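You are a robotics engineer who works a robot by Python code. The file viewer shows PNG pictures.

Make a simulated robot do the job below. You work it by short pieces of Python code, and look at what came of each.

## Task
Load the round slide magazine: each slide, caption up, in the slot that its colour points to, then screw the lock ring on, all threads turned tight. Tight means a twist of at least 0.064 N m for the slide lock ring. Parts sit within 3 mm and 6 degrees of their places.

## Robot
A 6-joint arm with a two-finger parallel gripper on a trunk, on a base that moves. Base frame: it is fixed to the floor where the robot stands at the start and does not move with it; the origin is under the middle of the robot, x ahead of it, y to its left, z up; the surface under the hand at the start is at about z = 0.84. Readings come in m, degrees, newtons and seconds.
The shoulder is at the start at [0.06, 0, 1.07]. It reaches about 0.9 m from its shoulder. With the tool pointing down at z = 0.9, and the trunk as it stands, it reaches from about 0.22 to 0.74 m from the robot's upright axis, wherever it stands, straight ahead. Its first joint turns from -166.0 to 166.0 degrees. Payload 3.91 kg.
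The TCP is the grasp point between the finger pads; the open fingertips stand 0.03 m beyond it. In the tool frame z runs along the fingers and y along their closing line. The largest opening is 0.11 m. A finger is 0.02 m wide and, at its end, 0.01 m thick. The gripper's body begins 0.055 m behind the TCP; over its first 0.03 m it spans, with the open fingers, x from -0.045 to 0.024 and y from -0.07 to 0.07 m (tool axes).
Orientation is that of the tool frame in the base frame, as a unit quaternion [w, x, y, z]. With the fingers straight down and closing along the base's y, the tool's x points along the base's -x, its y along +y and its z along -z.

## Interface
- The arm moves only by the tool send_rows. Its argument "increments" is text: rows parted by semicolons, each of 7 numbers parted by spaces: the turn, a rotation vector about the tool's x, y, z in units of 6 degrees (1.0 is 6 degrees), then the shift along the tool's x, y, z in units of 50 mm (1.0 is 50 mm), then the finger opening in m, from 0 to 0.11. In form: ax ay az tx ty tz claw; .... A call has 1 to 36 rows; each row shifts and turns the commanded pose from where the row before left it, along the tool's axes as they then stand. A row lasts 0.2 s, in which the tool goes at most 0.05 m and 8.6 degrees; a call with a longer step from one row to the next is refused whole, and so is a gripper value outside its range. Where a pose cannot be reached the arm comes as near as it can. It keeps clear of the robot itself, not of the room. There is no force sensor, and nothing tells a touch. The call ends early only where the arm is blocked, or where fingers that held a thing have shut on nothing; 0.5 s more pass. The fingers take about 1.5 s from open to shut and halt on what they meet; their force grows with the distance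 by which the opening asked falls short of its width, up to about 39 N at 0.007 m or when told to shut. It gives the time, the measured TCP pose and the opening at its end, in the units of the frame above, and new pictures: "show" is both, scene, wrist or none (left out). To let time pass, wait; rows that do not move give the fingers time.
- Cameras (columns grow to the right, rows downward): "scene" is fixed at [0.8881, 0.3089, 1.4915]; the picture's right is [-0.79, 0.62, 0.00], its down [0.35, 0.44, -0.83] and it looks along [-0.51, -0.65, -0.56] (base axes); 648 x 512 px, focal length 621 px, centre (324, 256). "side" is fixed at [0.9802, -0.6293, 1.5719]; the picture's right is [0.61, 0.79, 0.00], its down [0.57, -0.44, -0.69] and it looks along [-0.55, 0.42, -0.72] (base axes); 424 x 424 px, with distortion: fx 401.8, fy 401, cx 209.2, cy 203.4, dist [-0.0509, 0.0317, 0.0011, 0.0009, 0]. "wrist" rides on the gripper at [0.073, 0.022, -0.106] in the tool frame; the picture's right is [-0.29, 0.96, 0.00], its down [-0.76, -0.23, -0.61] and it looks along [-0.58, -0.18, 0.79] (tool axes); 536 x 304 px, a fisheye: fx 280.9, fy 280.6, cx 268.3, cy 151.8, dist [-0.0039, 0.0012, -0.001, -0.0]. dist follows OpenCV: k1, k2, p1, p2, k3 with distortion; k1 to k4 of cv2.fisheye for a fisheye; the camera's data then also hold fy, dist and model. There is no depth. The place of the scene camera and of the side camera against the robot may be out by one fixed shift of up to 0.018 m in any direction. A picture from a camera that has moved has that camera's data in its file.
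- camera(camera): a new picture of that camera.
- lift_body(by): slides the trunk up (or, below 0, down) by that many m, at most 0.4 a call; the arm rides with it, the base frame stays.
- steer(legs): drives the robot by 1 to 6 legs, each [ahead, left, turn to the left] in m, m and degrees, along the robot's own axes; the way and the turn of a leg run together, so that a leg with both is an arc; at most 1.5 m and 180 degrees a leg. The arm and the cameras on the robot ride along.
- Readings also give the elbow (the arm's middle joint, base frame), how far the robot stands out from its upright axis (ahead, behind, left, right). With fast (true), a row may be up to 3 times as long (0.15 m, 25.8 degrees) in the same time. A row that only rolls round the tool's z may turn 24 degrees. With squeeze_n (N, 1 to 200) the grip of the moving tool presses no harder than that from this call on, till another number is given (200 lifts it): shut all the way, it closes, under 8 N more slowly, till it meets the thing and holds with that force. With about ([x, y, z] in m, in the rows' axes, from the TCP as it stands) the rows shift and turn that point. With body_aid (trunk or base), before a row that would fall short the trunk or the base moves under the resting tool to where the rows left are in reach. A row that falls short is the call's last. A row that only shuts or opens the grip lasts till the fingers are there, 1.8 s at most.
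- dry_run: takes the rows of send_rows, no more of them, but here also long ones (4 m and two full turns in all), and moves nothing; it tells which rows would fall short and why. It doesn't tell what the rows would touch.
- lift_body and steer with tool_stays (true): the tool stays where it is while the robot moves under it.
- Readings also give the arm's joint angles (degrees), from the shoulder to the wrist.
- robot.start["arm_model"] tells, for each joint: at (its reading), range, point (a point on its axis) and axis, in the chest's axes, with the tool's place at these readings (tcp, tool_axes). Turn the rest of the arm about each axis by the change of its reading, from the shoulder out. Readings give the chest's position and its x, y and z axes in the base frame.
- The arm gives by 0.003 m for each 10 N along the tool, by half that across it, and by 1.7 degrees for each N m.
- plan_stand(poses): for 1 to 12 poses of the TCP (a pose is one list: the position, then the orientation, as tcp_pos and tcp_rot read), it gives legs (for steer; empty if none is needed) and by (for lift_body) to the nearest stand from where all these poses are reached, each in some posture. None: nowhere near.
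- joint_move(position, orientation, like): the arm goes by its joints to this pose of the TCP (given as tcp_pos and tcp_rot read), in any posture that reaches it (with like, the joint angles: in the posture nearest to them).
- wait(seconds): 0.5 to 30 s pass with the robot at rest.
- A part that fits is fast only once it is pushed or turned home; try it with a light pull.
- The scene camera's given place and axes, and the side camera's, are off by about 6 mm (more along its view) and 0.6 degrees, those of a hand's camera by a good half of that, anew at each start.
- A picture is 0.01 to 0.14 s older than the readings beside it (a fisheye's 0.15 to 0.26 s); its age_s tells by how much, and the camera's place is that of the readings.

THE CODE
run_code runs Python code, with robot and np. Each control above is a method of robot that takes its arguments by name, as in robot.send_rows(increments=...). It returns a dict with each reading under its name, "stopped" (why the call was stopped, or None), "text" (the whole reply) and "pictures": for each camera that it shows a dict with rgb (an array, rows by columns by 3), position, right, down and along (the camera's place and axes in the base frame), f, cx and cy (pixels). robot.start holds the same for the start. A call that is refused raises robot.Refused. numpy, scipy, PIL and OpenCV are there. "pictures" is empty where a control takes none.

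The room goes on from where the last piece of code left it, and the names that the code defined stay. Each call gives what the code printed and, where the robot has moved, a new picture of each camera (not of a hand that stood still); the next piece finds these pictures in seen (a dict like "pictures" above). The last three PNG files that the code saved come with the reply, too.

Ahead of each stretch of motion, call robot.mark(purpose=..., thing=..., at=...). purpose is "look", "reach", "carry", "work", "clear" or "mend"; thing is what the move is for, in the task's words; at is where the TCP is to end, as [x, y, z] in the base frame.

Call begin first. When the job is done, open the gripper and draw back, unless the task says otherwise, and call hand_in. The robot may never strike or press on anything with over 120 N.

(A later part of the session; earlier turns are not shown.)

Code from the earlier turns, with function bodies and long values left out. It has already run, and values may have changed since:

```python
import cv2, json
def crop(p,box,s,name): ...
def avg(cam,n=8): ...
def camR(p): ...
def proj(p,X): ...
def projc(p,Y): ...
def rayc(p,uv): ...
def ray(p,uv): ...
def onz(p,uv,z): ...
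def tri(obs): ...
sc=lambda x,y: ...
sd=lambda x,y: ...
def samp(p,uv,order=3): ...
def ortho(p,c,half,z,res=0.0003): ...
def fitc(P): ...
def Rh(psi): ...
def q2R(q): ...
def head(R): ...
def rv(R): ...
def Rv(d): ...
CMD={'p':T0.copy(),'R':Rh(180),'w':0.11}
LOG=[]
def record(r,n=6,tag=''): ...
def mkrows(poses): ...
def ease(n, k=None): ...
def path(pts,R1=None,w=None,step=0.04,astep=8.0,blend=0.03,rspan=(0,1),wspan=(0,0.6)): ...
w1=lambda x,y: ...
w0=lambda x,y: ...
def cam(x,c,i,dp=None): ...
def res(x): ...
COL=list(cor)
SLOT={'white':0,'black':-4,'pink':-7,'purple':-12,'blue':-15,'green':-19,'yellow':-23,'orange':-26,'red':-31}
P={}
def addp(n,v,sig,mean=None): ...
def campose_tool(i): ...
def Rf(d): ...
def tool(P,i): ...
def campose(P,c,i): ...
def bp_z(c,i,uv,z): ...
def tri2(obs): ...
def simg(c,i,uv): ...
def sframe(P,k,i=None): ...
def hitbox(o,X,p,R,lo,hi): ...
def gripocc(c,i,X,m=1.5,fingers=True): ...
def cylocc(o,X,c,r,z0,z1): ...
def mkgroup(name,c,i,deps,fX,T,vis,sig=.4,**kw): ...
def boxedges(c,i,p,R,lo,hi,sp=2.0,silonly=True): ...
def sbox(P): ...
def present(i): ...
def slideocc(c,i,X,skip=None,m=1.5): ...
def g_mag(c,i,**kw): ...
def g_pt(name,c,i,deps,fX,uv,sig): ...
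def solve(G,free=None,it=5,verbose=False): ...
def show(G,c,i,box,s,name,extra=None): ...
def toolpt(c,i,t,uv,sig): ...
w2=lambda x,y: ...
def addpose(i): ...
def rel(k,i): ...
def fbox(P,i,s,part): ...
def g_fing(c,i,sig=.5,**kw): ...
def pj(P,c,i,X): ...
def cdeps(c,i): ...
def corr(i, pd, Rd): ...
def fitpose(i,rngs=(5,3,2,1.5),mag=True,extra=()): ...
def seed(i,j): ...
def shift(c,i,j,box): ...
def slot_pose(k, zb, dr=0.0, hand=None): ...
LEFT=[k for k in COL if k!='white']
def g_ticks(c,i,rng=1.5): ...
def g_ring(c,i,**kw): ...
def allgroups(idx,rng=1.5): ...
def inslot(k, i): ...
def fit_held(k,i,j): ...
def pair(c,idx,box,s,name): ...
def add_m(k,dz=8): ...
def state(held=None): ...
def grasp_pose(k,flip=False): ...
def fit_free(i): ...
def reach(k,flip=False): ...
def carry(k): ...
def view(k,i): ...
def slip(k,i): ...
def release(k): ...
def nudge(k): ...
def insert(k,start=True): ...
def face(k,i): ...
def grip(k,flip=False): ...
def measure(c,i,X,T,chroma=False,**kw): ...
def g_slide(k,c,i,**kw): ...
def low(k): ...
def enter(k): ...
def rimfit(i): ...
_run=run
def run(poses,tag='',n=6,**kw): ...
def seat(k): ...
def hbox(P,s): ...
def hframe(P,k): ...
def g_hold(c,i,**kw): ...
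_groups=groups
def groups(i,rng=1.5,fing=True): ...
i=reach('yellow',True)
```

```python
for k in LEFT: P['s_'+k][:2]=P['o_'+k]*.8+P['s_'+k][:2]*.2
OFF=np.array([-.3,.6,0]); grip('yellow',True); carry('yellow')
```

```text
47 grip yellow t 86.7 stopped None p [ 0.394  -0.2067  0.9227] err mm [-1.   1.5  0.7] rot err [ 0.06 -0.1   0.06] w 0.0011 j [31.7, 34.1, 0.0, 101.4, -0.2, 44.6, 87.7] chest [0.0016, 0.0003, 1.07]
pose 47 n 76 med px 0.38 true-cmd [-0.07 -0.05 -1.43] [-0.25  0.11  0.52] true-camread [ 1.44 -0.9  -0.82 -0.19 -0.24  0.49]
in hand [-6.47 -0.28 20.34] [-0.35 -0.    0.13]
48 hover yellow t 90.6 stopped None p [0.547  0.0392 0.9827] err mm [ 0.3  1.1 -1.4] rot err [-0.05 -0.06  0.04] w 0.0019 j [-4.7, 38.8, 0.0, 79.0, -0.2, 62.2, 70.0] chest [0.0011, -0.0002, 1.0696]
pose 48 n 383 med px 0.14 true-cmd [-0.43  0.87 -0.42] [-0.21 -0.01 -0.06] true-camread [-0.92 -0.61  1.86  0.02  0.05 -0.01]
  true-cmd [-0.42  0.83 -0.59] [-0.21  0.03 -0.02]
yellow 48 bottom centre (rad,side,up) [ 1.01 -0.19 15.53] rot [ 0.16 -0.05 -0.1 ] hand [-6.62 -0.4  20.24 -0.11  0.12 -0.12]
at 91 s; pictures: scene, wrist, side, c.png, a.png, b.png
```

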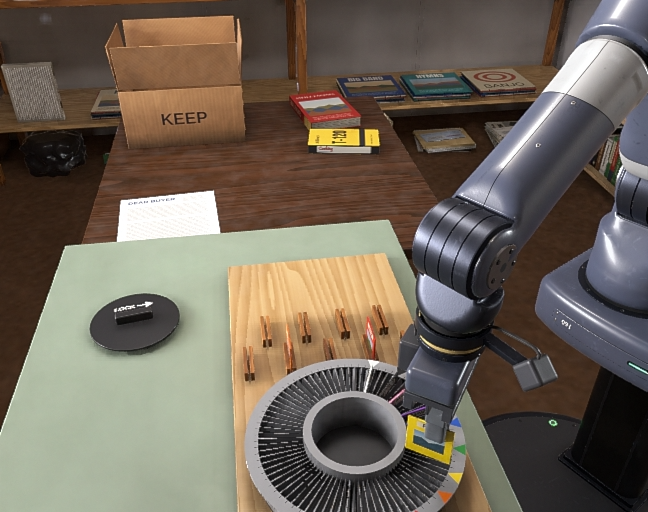

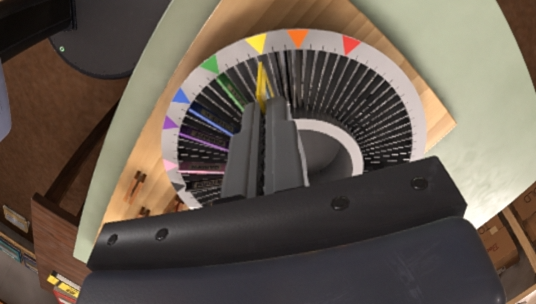

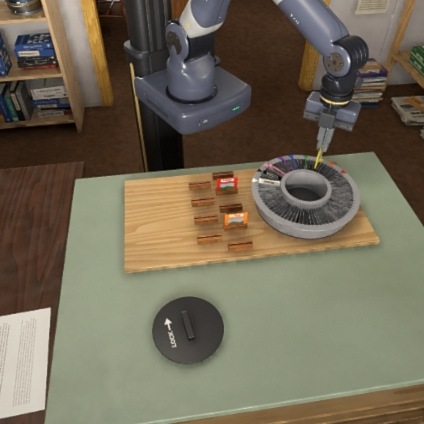

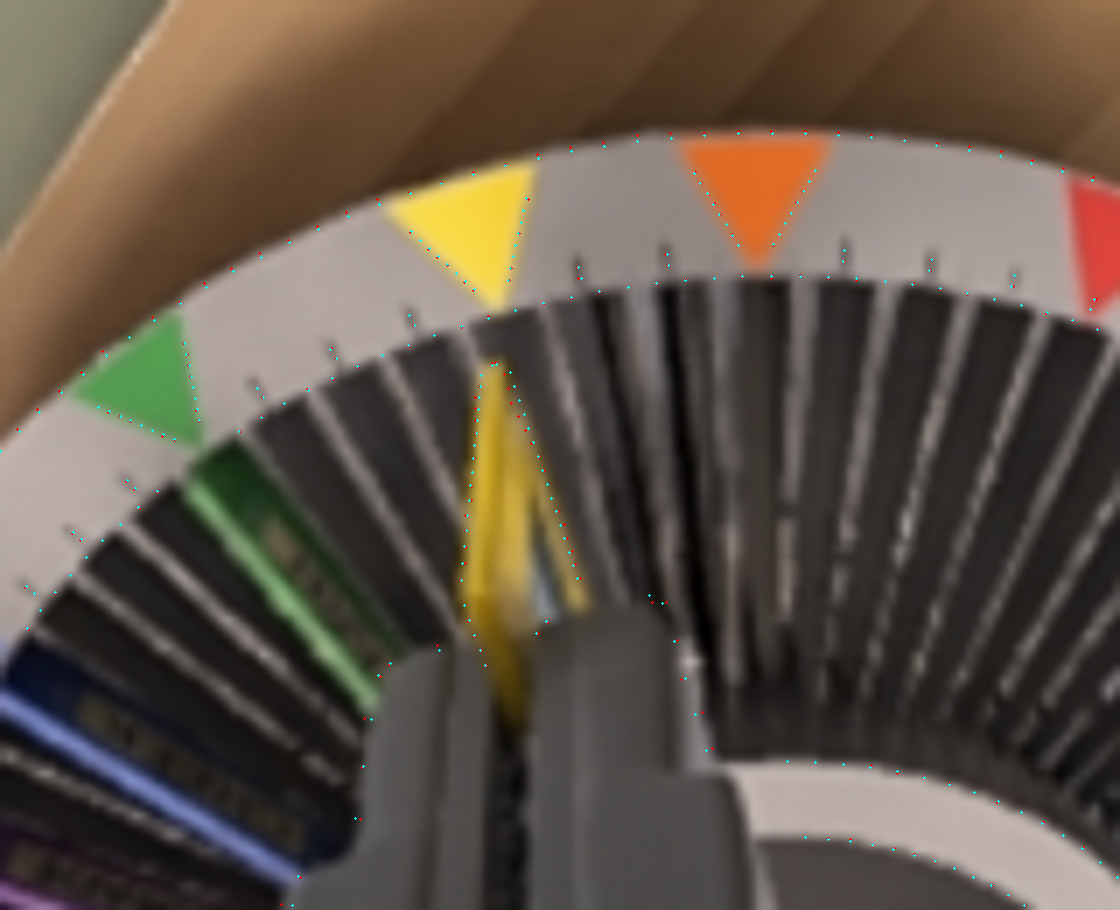

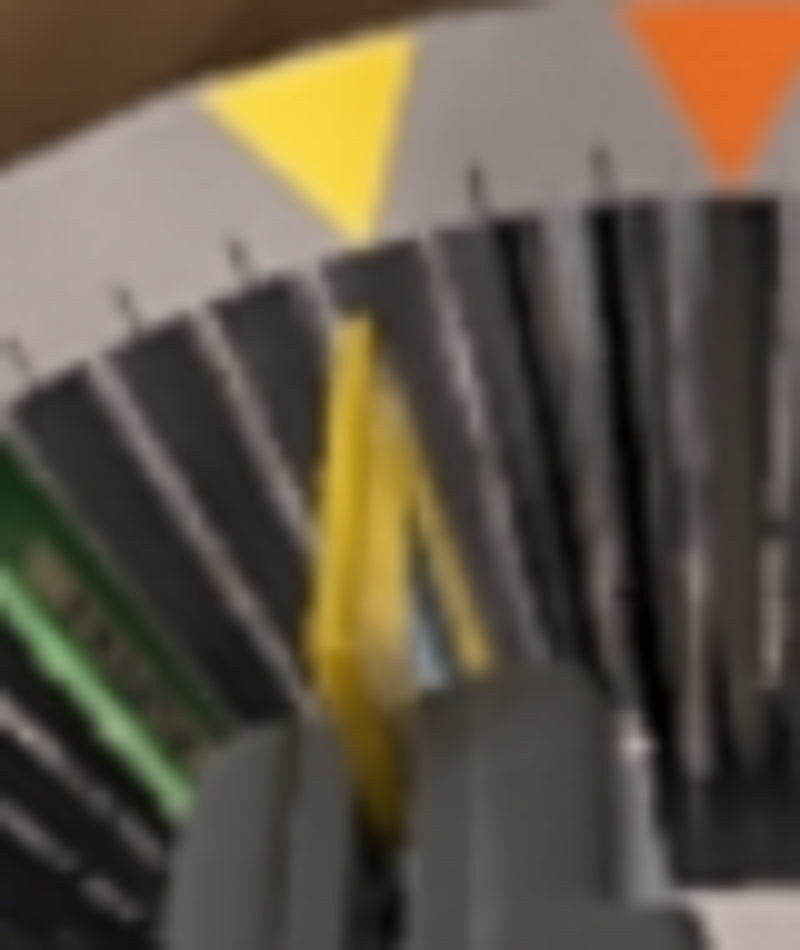

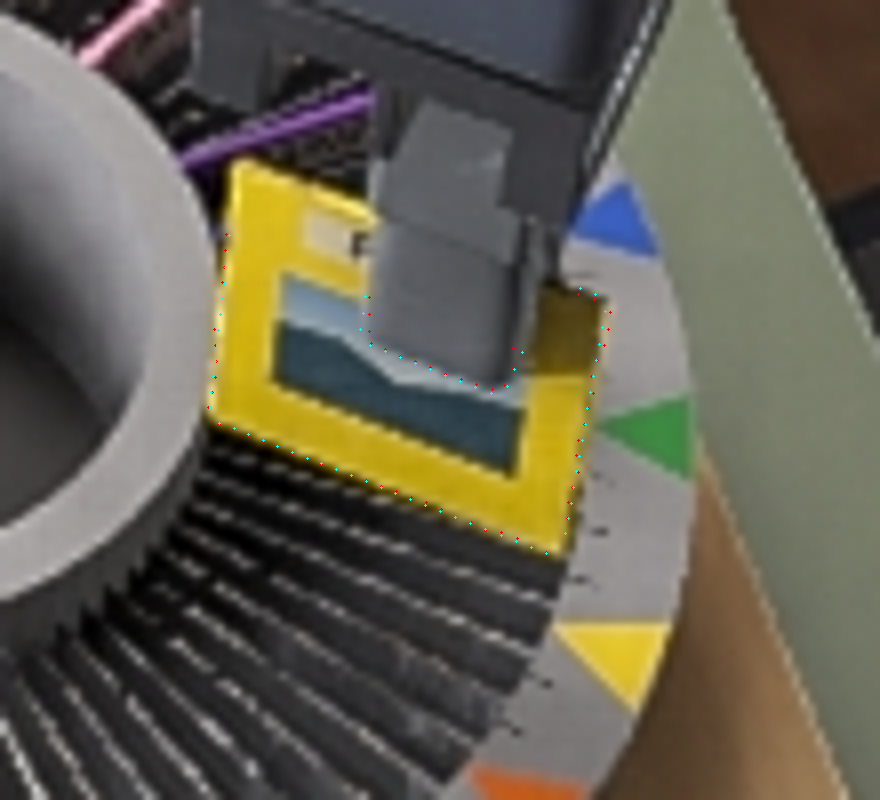

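```python
print(insert('yellow'))
```

```text
yellow 48 bottom centre (rad,side,up) [ 1.01 -0.19 15.53] rot [ 0.16 -0.05 -0.1 ] hand [-6.62 -0.4  20.24 -0.11  0.12 -0.12]
49 low yellow t 91.6 stopped None p [0.5456 0.0378 0.9688] err mm [-1.5  0.3 -2.2] rot err [-0.05 -0.06  0.14] w 0.0019 j [-4.7, 40.0, 0.0, 79.7, -0.2, 60.4, 70.0] chest [0.0011, -0.0002, 1.0696]
pose 49 n 358 med px 0.15 true-cmd [-0.42  1.13 -1.22] [-0.18  0.02 -0.13] true-camread [-0.03  1.56  0.85  0.11  0.05 -0.15]
  true-cmd [-0.49  1.16 -1.33] [-0.21  0.04 -0.08]
yellow 49 bottom centre (rad,side,up) [0.76 0.06 2.25] rot [ 0.16 -0.02 -0.05] hand [-6.51 -0.35 19.75 -0.12  0.15 -0.13]
yellow 49 bottom centre (rad,side,up) [0.76 0.06 2.25] rot [ 0.16 -0.02 -0.05] hand [-6.51 -0.35 19.75 -0.12  0.15 -0.13]
50 enter yellow t 92.8 stopped None p [0.548  0.0387 0.9591] err mm [ 0.6  1.9 -1.7] rot err [-0.05 -0.06  0.14] w 0.0019 j [-4.5, 41.0, 0.0, 80.0, -0.2, 59.1, 69.9] chest [0.0011, -0.0002, 1.0696]
pose 50 n 339 med px 0.13 true-cmd [0.23 0.67 0.13] [-0.19  0.03 -0.11] true-camread [ 0.18 -0.63  1.34  0.13  0.03 -0.09]
yellow 50 bottom centre (rad,side,up) [-0.69  0.49 -6.54] rot [ 0.13 -0.   -0.02] hand [-6.51 -0.35 19.75 -0.12  0.15 -0.13]
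  slip [ 0.39  0.03  0.38  0.13 -0.47  0.15]
yellow 50 bottom centre (rad,side,up) [-0.69  0.49 -6.54] rot [ 0.13 -0.   -0.02] hand [-6.51 -0.35 19.75 -0.12  0.15 -0.13]
51 seat yellow t 94.4 stopped None p [0.547  0.0387 0.9284] err mm [ 0.1  1.6 -1.1] rot err [-0.05 -0.06  0.14] w 0.0019 j [-4.5, 43.9, 0.0, 81.5, -0.2, 54.7, 70.0] chest [0.0011, -0.0002, 1.0696]
pose 51 n 263 med px 0.16 true-cmd [-0.    0.22 -0.13] [-0.18 -0.04 -0.11] true-camread [ 0.61 -1.35  1.73 -0.02 -0.13  0.  ]
yellow 51 bottom centre (rad,side,up) [ -0.55  -0.17 -38.06] rot [ 0.07 -0.03 -0.02] hand [-6.51 -0.35 19.75 -0.12  0.15 -0.13]
  slip [ 0.91  0.25 -0.94 -0.04  0.28  0.12]
True
at 94 s; pictures: scene, wrist, side, c.png, a.png, b.png
```

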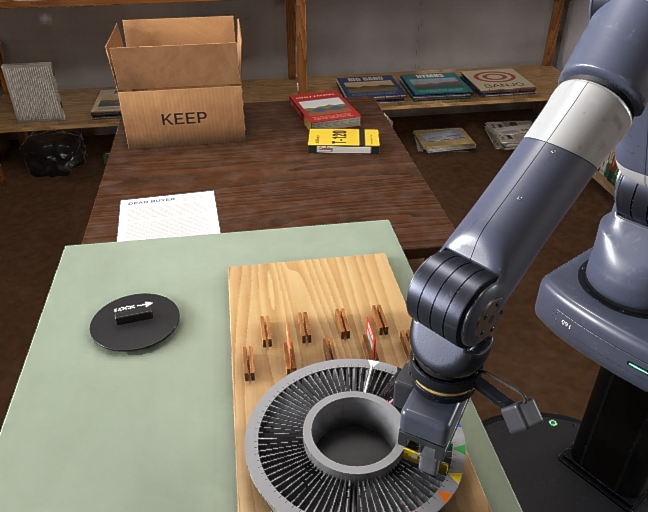

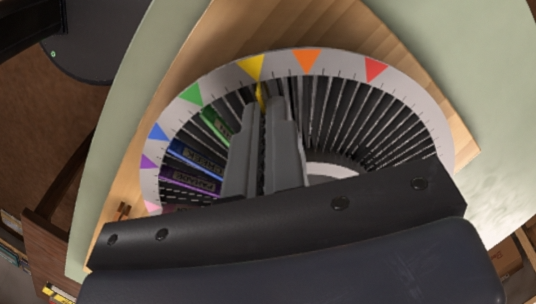

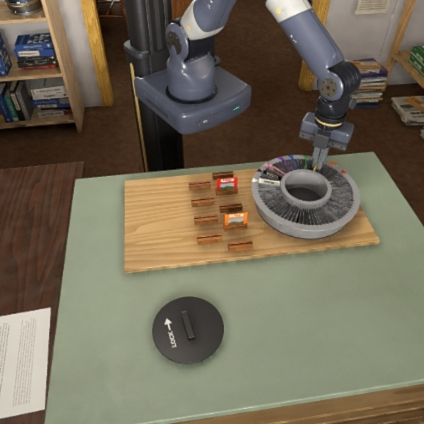

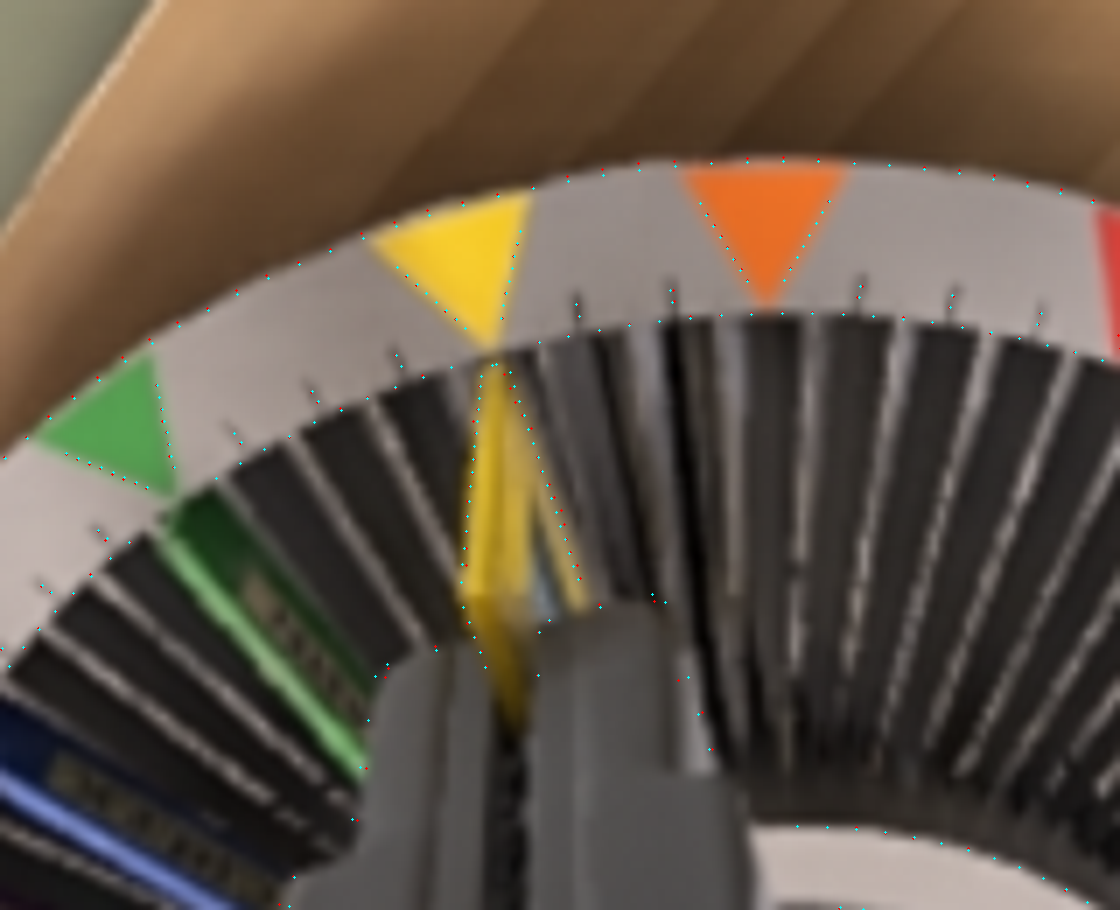

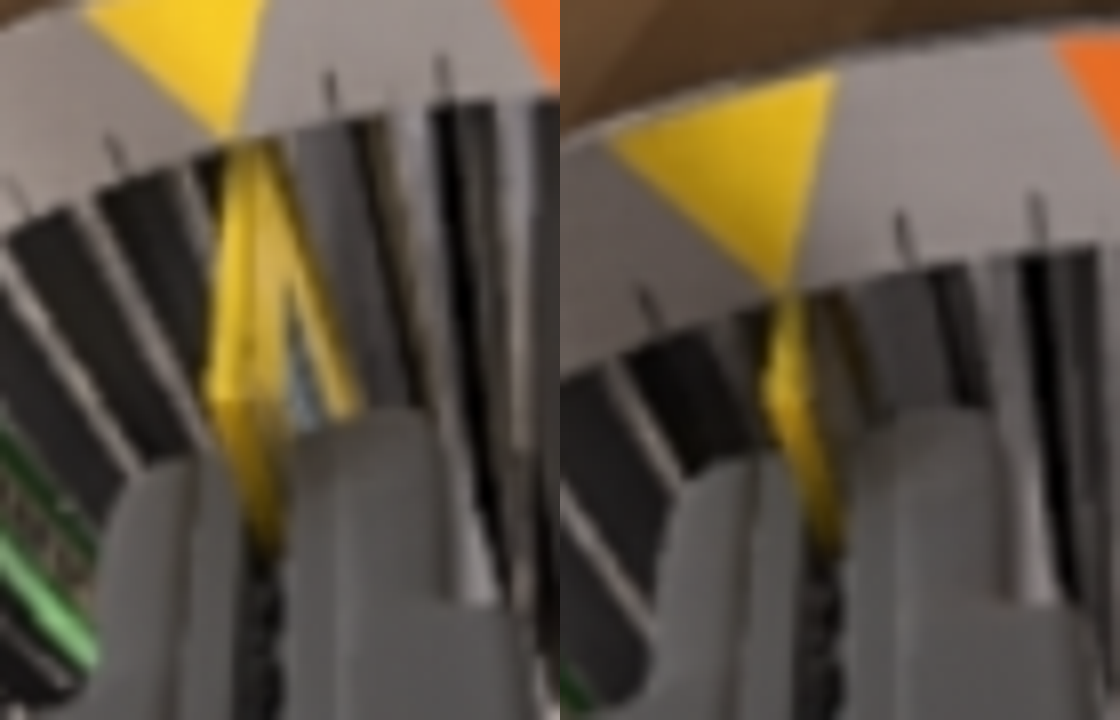

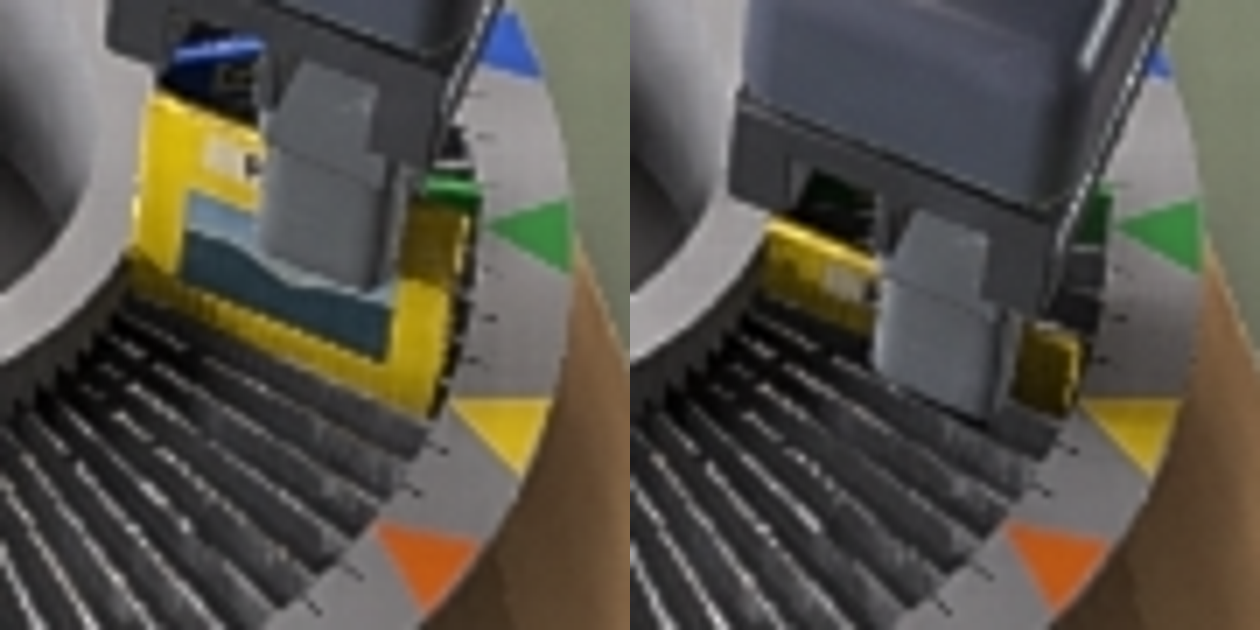

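```python
def fitpose(i,rngs=(5,3,2,1.5),mag=True):
    addpose(i)
    for rng in rngs:
        G=[]; sg=.4*max(1,rng/1.5)
        for k in present(i):
            if k[0]=='s': G+=g_slide(k,'wrist',i,rng=rng,ming=12 if rng>2 else 6,sig=sg)
        if LOG[i]['tag'].split()[0] in('at','grip'): G+=g_hold('wrist',i,rng=min(rng,3),ming=12,sig=sg)
        if mag: G+=g_mag('wrist',i,rng=rng,sig=sg)
        S=solve(G,['T%d'%i],it=3)
    r=np.concatenate([g['fn'](P)*g['sg'] for g in G]); p,R=tool(P,i)
    print('pose',i,'n',len(r),'med px',np.median(abs(r)).round(2),'true-cmd',(p-LOG[i]['cp']*1e3).round(2),rv(R@LOG[i]['cR'].T).round(2))
    return G
release('yellow'); OFF=np.array([-.5,.8,-.7]); i=reach('orange',True); crop(LOG[i]['scene'],(260,280,480,500),5,'b.png')
```

```text
52 release yellow t 95.0 stopped None p [0.5472 0.0384 0.9287] err mm [ 0.3  1.3 -0.8] rot err [-0.05 -0.06  0.14] w 0.0092 j [-4.5, 43.9, 0.0, 81.4, -0.3, 54.9, 70.0] chest [0.0011, -0.0002, 1.0696]
pose 52 n 262 med px 0.14 true-cmd [-0.37  0.36 -0.67] [-0.26 -0.05 -0.1 ]
53 at orange t 99.1 stopped None p [ 0.5535 -0.2228  0.9233] err mm [0.2 0.9 0.9] rot err [ 0.21 -0.14 -0.1 ] w 0.0191 j [24.3, 51.3, 0.0, 68.6, -0.1, 60.4, 95.0] chest [0.0007, -0.0005, 1.0696]
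pose 53 n 401 med px 0.42 true-cmd [-0.38  1.04  0.07] [-0.02 -0.37  0.07]
  true-cmd [ 0.51  0.56 -0.76] [0.34 0.07 0.07]
slide in tool (array([-6.38, -1.12, 21.42]), array([   0.46,   -1.02, -179.99]))
at 99 s; pictures: scene, wrist, side, a.png, c.png, b.png
```

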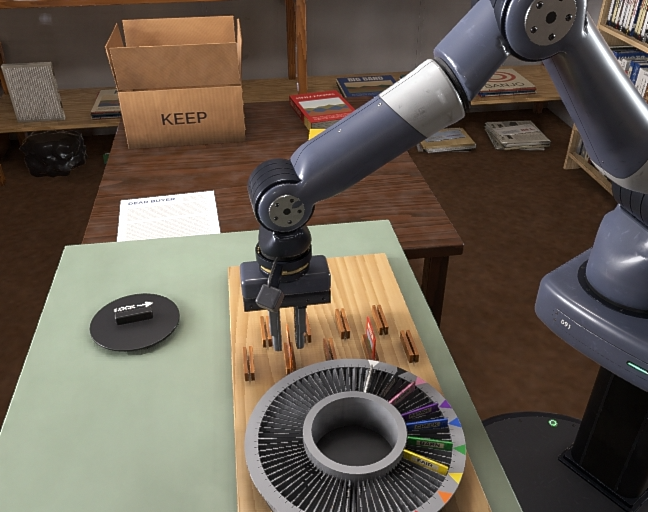

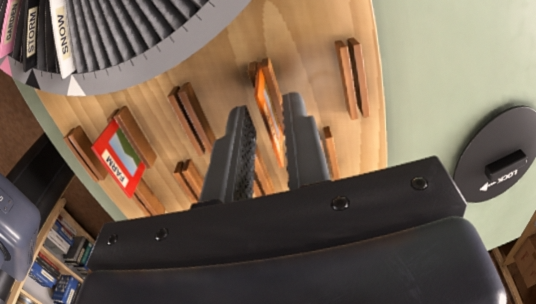

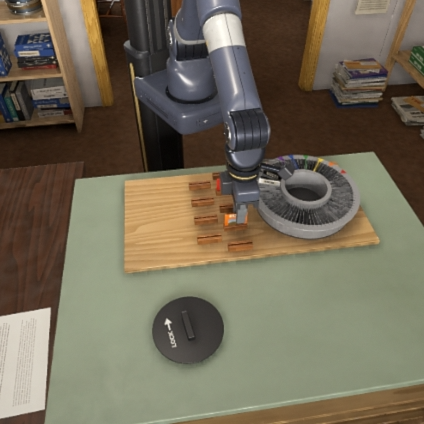

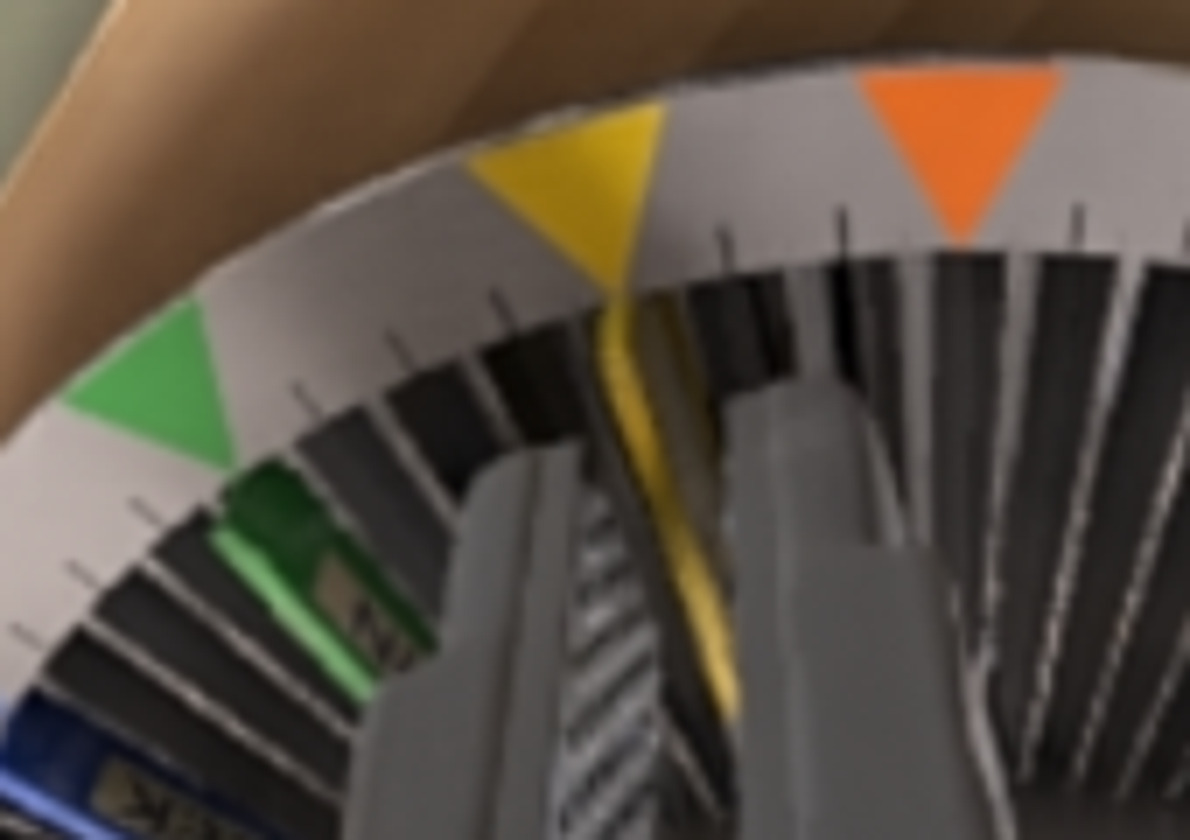

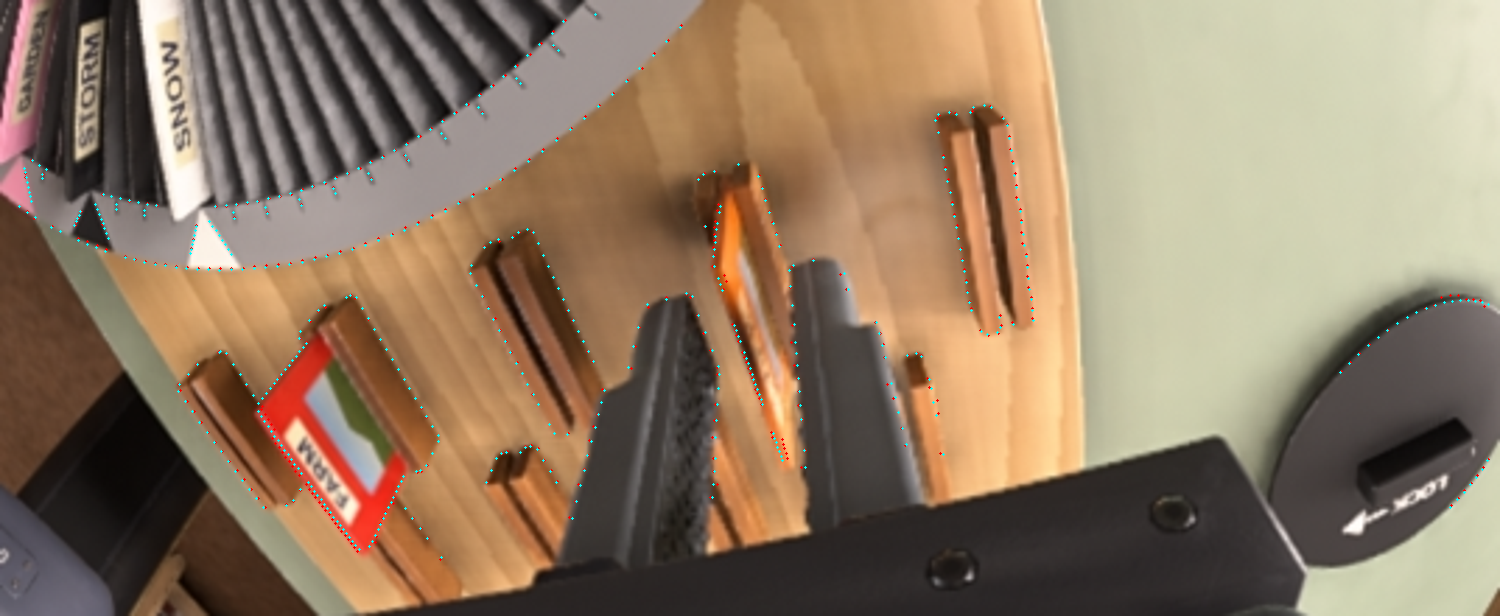

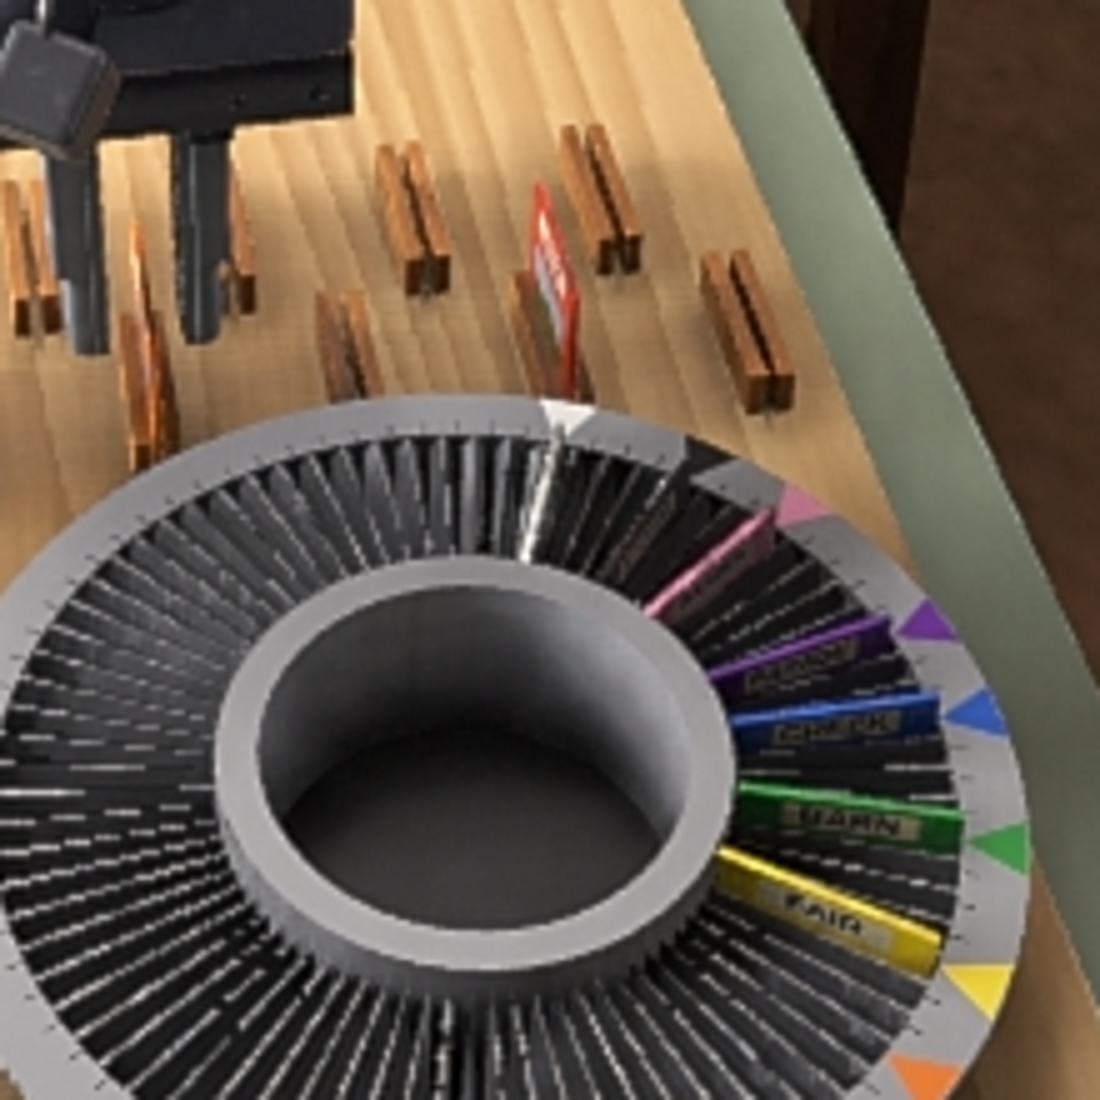

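```python
P['s_orange'][:3]+=Rh(60.7)[:,1]*.5
OFF=np.array([-.2,.7,-.5]); grip('orange',True); carry('orange')
```

```text
54 grip orange t 100.3 stopped None p [ 0.5533 -0.2227  0.9218] err mm [ 0.3  0.8 -0.6] rot err [ 0.16 -0.04 -0.2 ] w 0.0014 j [24.4, 51.1, 0.0, 68.9, 0.0, 60.1, 94.7] chest [0.0007, -0.0005, 1.0696]
pose 54 n 398 med px 0.19 true-cmd [ 0.65  0.69 -1.73] [ 0.45 -0.01  0.1 ]
in hand [-6.58 -0.14 20.55] [-0.05 -0.44  0.1 ]
55 hover orange t 103.9 stopped None p [0.5678 0.0449 0.9838] err mm [ 0.4  0.3 -1. ] rot err [0.04 0.28 0.01] w 0.0014 j [-4.8, 41.7, 0.0, 73.7, 0.6, 64.8, 83.3] chest [0.0017, 0.0012, 1.0704]
pose 55 n 373 med px 0.13 true-cmd [ 0.84 -0.06  1.9 ] [ 0.17  0.23 -0.09]
  true-cmd [ 0.84 -0.01  1.61] [ 0.1   0.27 -0.04]
orange 55 bottom centre (rad,side,up) [ 0.11  0.53 17.33] rot [ 0.21  0.29 -0.01] hand [-6.89 -0.47 21.31 -0.19 -0.17 -0.05]
at 104 s; pictures: scene, wrist, side, c.png, a.png, b.png
```

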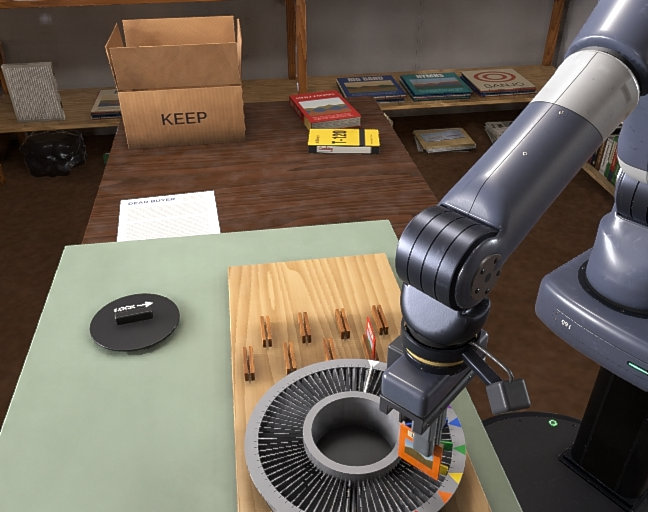

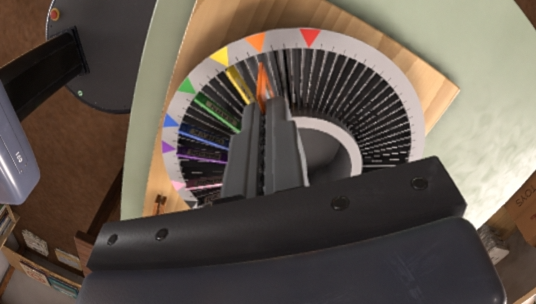

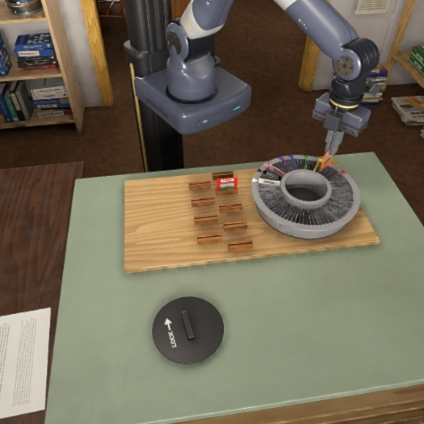

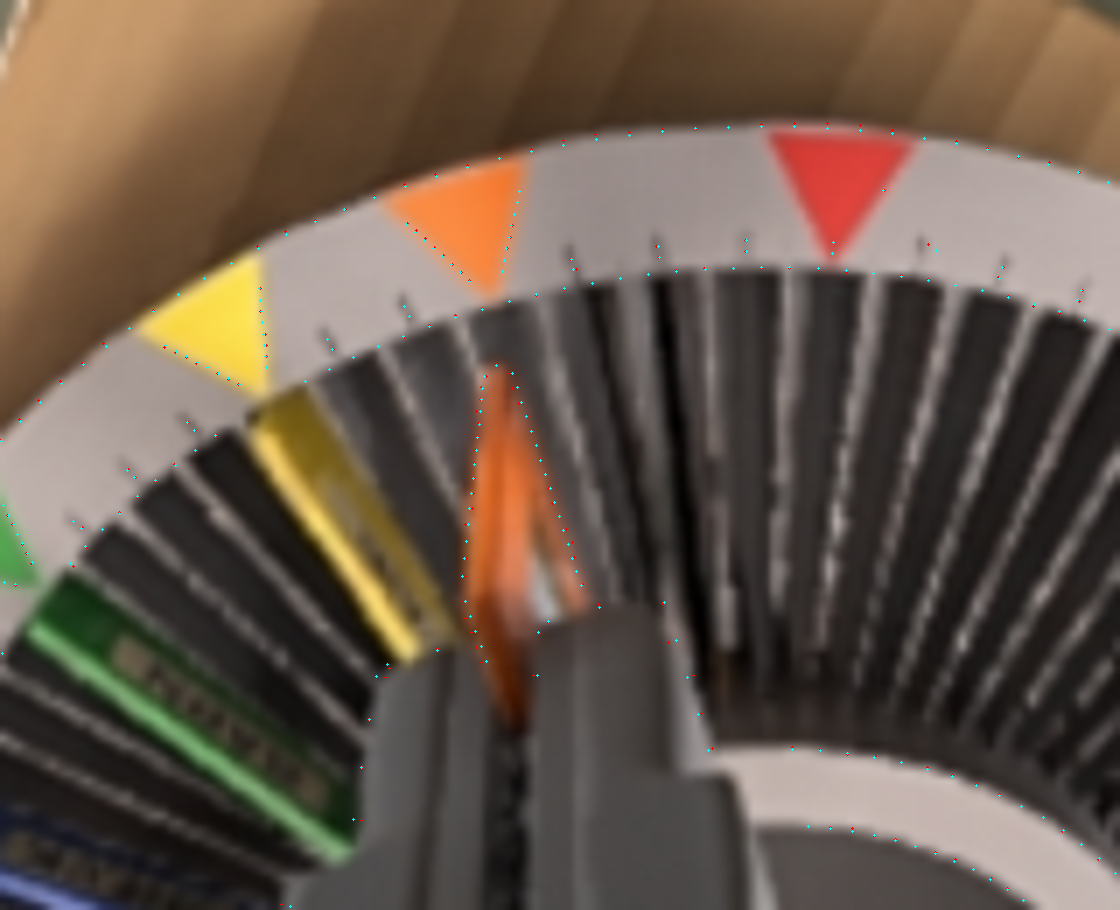

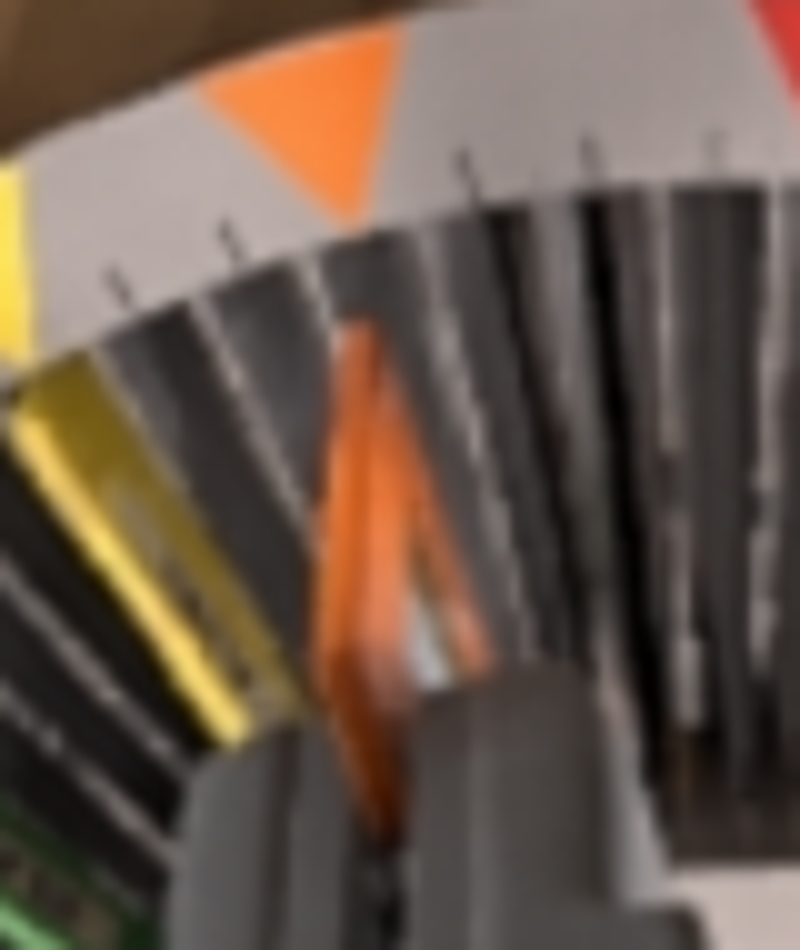

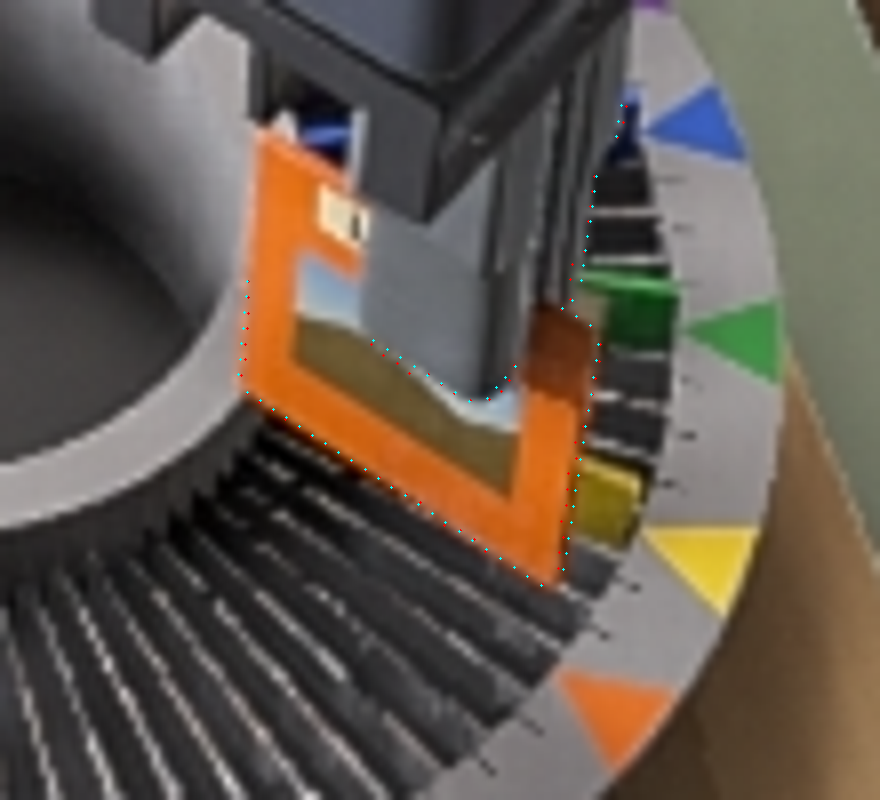

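```python
SLOT['red']=-30
for s in range(-32,-17):
    a=np.radians(P['mag'][3]+4.5*s); X=P['mag'][:3]+117*np.array([np.cos(a),np.sin(a),0]); print(s,simg('wrist',55,pj(P,'wrist',55,X[None]))[0].round(),end='; ')
print(); print(insert('orange'))
```

```text
-32 [186. 173. 169.]; -31 [181. 168. 165.]; -30 [224.  67.  60.]; -29 [163. 151. 148.]; -28 [153. 142. 140.]; -27 [152. 140. 138.]; -26 [250. 135.  63.]; -25 [187. 174. 169.]; -24 [184. 171. 167.]; -23 [250. 216.  71.]; -22 [164. 151. 145.]; -21 [177. 164. 158.]; -20 [190. 176. 170.]; -19 [ 83. 159.  79.]; -18 [182. 169. 164.]; 
orange 55 bottom centre (rad,side,up) [ 0.11  0.53 17.33] rot [ 0.21  0.29 -0.01] hand [-6.89 -0.47 21.31 -0.19 -0.17 -0.05]
56 low orange t 105.2 stopped None p [0.5679 0.0463 0.9687] err mm [ 0.9  1.5 -2.1] rot err [0.04 0.28 0.1 ] w 0.0014 j [-4.9, 42.8, 0.0, 74.7, 0.6, 62.7, 83.4] chest [0.0017, 0.0012, 1.0704]
pose 56 n 352 med px 0.13 true-cmd [ 0.17  0.48 -1.71] [ 0.19  0.15 -0.09]
  true-cmd [ 0.21  0.41 -1.89] [ 0.22  0.23 -0.06]
orange 56 bottom centre (rad,side,up) [ 0.86 -0.31 -0.14] rot [ 0.1   0.5  -0.02] hand [-7.1  -0.52 21.25 -0.23 -0.06 -0.08]
orange 56 bottom centre (rad,side,up) [ 0.86 -0.31 -0.14] rot [ 0.1   0.5  -0.02] hand [-7.1  -0.52 21.25 -0.23 -0.06 -0.08]
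57 enter orange t 106.5 stopped None p [0.5672 0.0448 0.9623] err mm [-0.2  0.8 -0.6] rot err [0.04 0.28 0.1 ] w 0.0014 j [-4.8, 43.4, 0.0, 75.1, 0.6, 61.7, 83.3] chest [0.0017, 0.0012, 1.0704]
pose 57 n 339 med px 0.13 true-cmd [-0.23  0.53 -0.37] [ 0.16  0.18 -0.1 ]
orange 57 bottom centre (rad,side,up) [ 0.17 -0.46 -6.47] rot [0.06 0.44 0.02] hand [-7.1  -0.52 21.25 -0.23 -0.06 -0.08]
  slip [-0.51  0.01 -0.69  0.04  0.86 -0.06]
orange 57 bottom centre (rad,side,up) [ 0.17 -0.46 -6.47] rot [0.06 0.44 0.02] hand [-7.1  -0.52 21.25 -0.23 -0.06 -0.08]
58 seat orange t 108.1 stopped None p [0.5683 0.0448 0.928 ] err mm [ 0.6  0.9 -2. ] rot err [0.11 0.37 0.1 ] w 0.0014 j [-4.8, 46.6, 0.0, 76.2, 0.6, 57.5, 83.2] chest [0.0017, 0.0012, 1.0704]
pose 58 n 265 med px 0.12 true-cmd [ 0.03  0.75 -0.23] [ 0.27  0.17 -0.09]
orange 58 bottom centre (rad,side,up) [  0.34   0.19 -39.3 ] rot [0.04 0.55 0.01] hand [-7.1  -0.52 21.25 -0.23 -0.06 -0.08]
  slip [ 0.28  0.12 -1.49 -0.   -0.01  0.14]
True
at 108 s; pictures: scene, wrist, side, c.png, a.png, b.png
```

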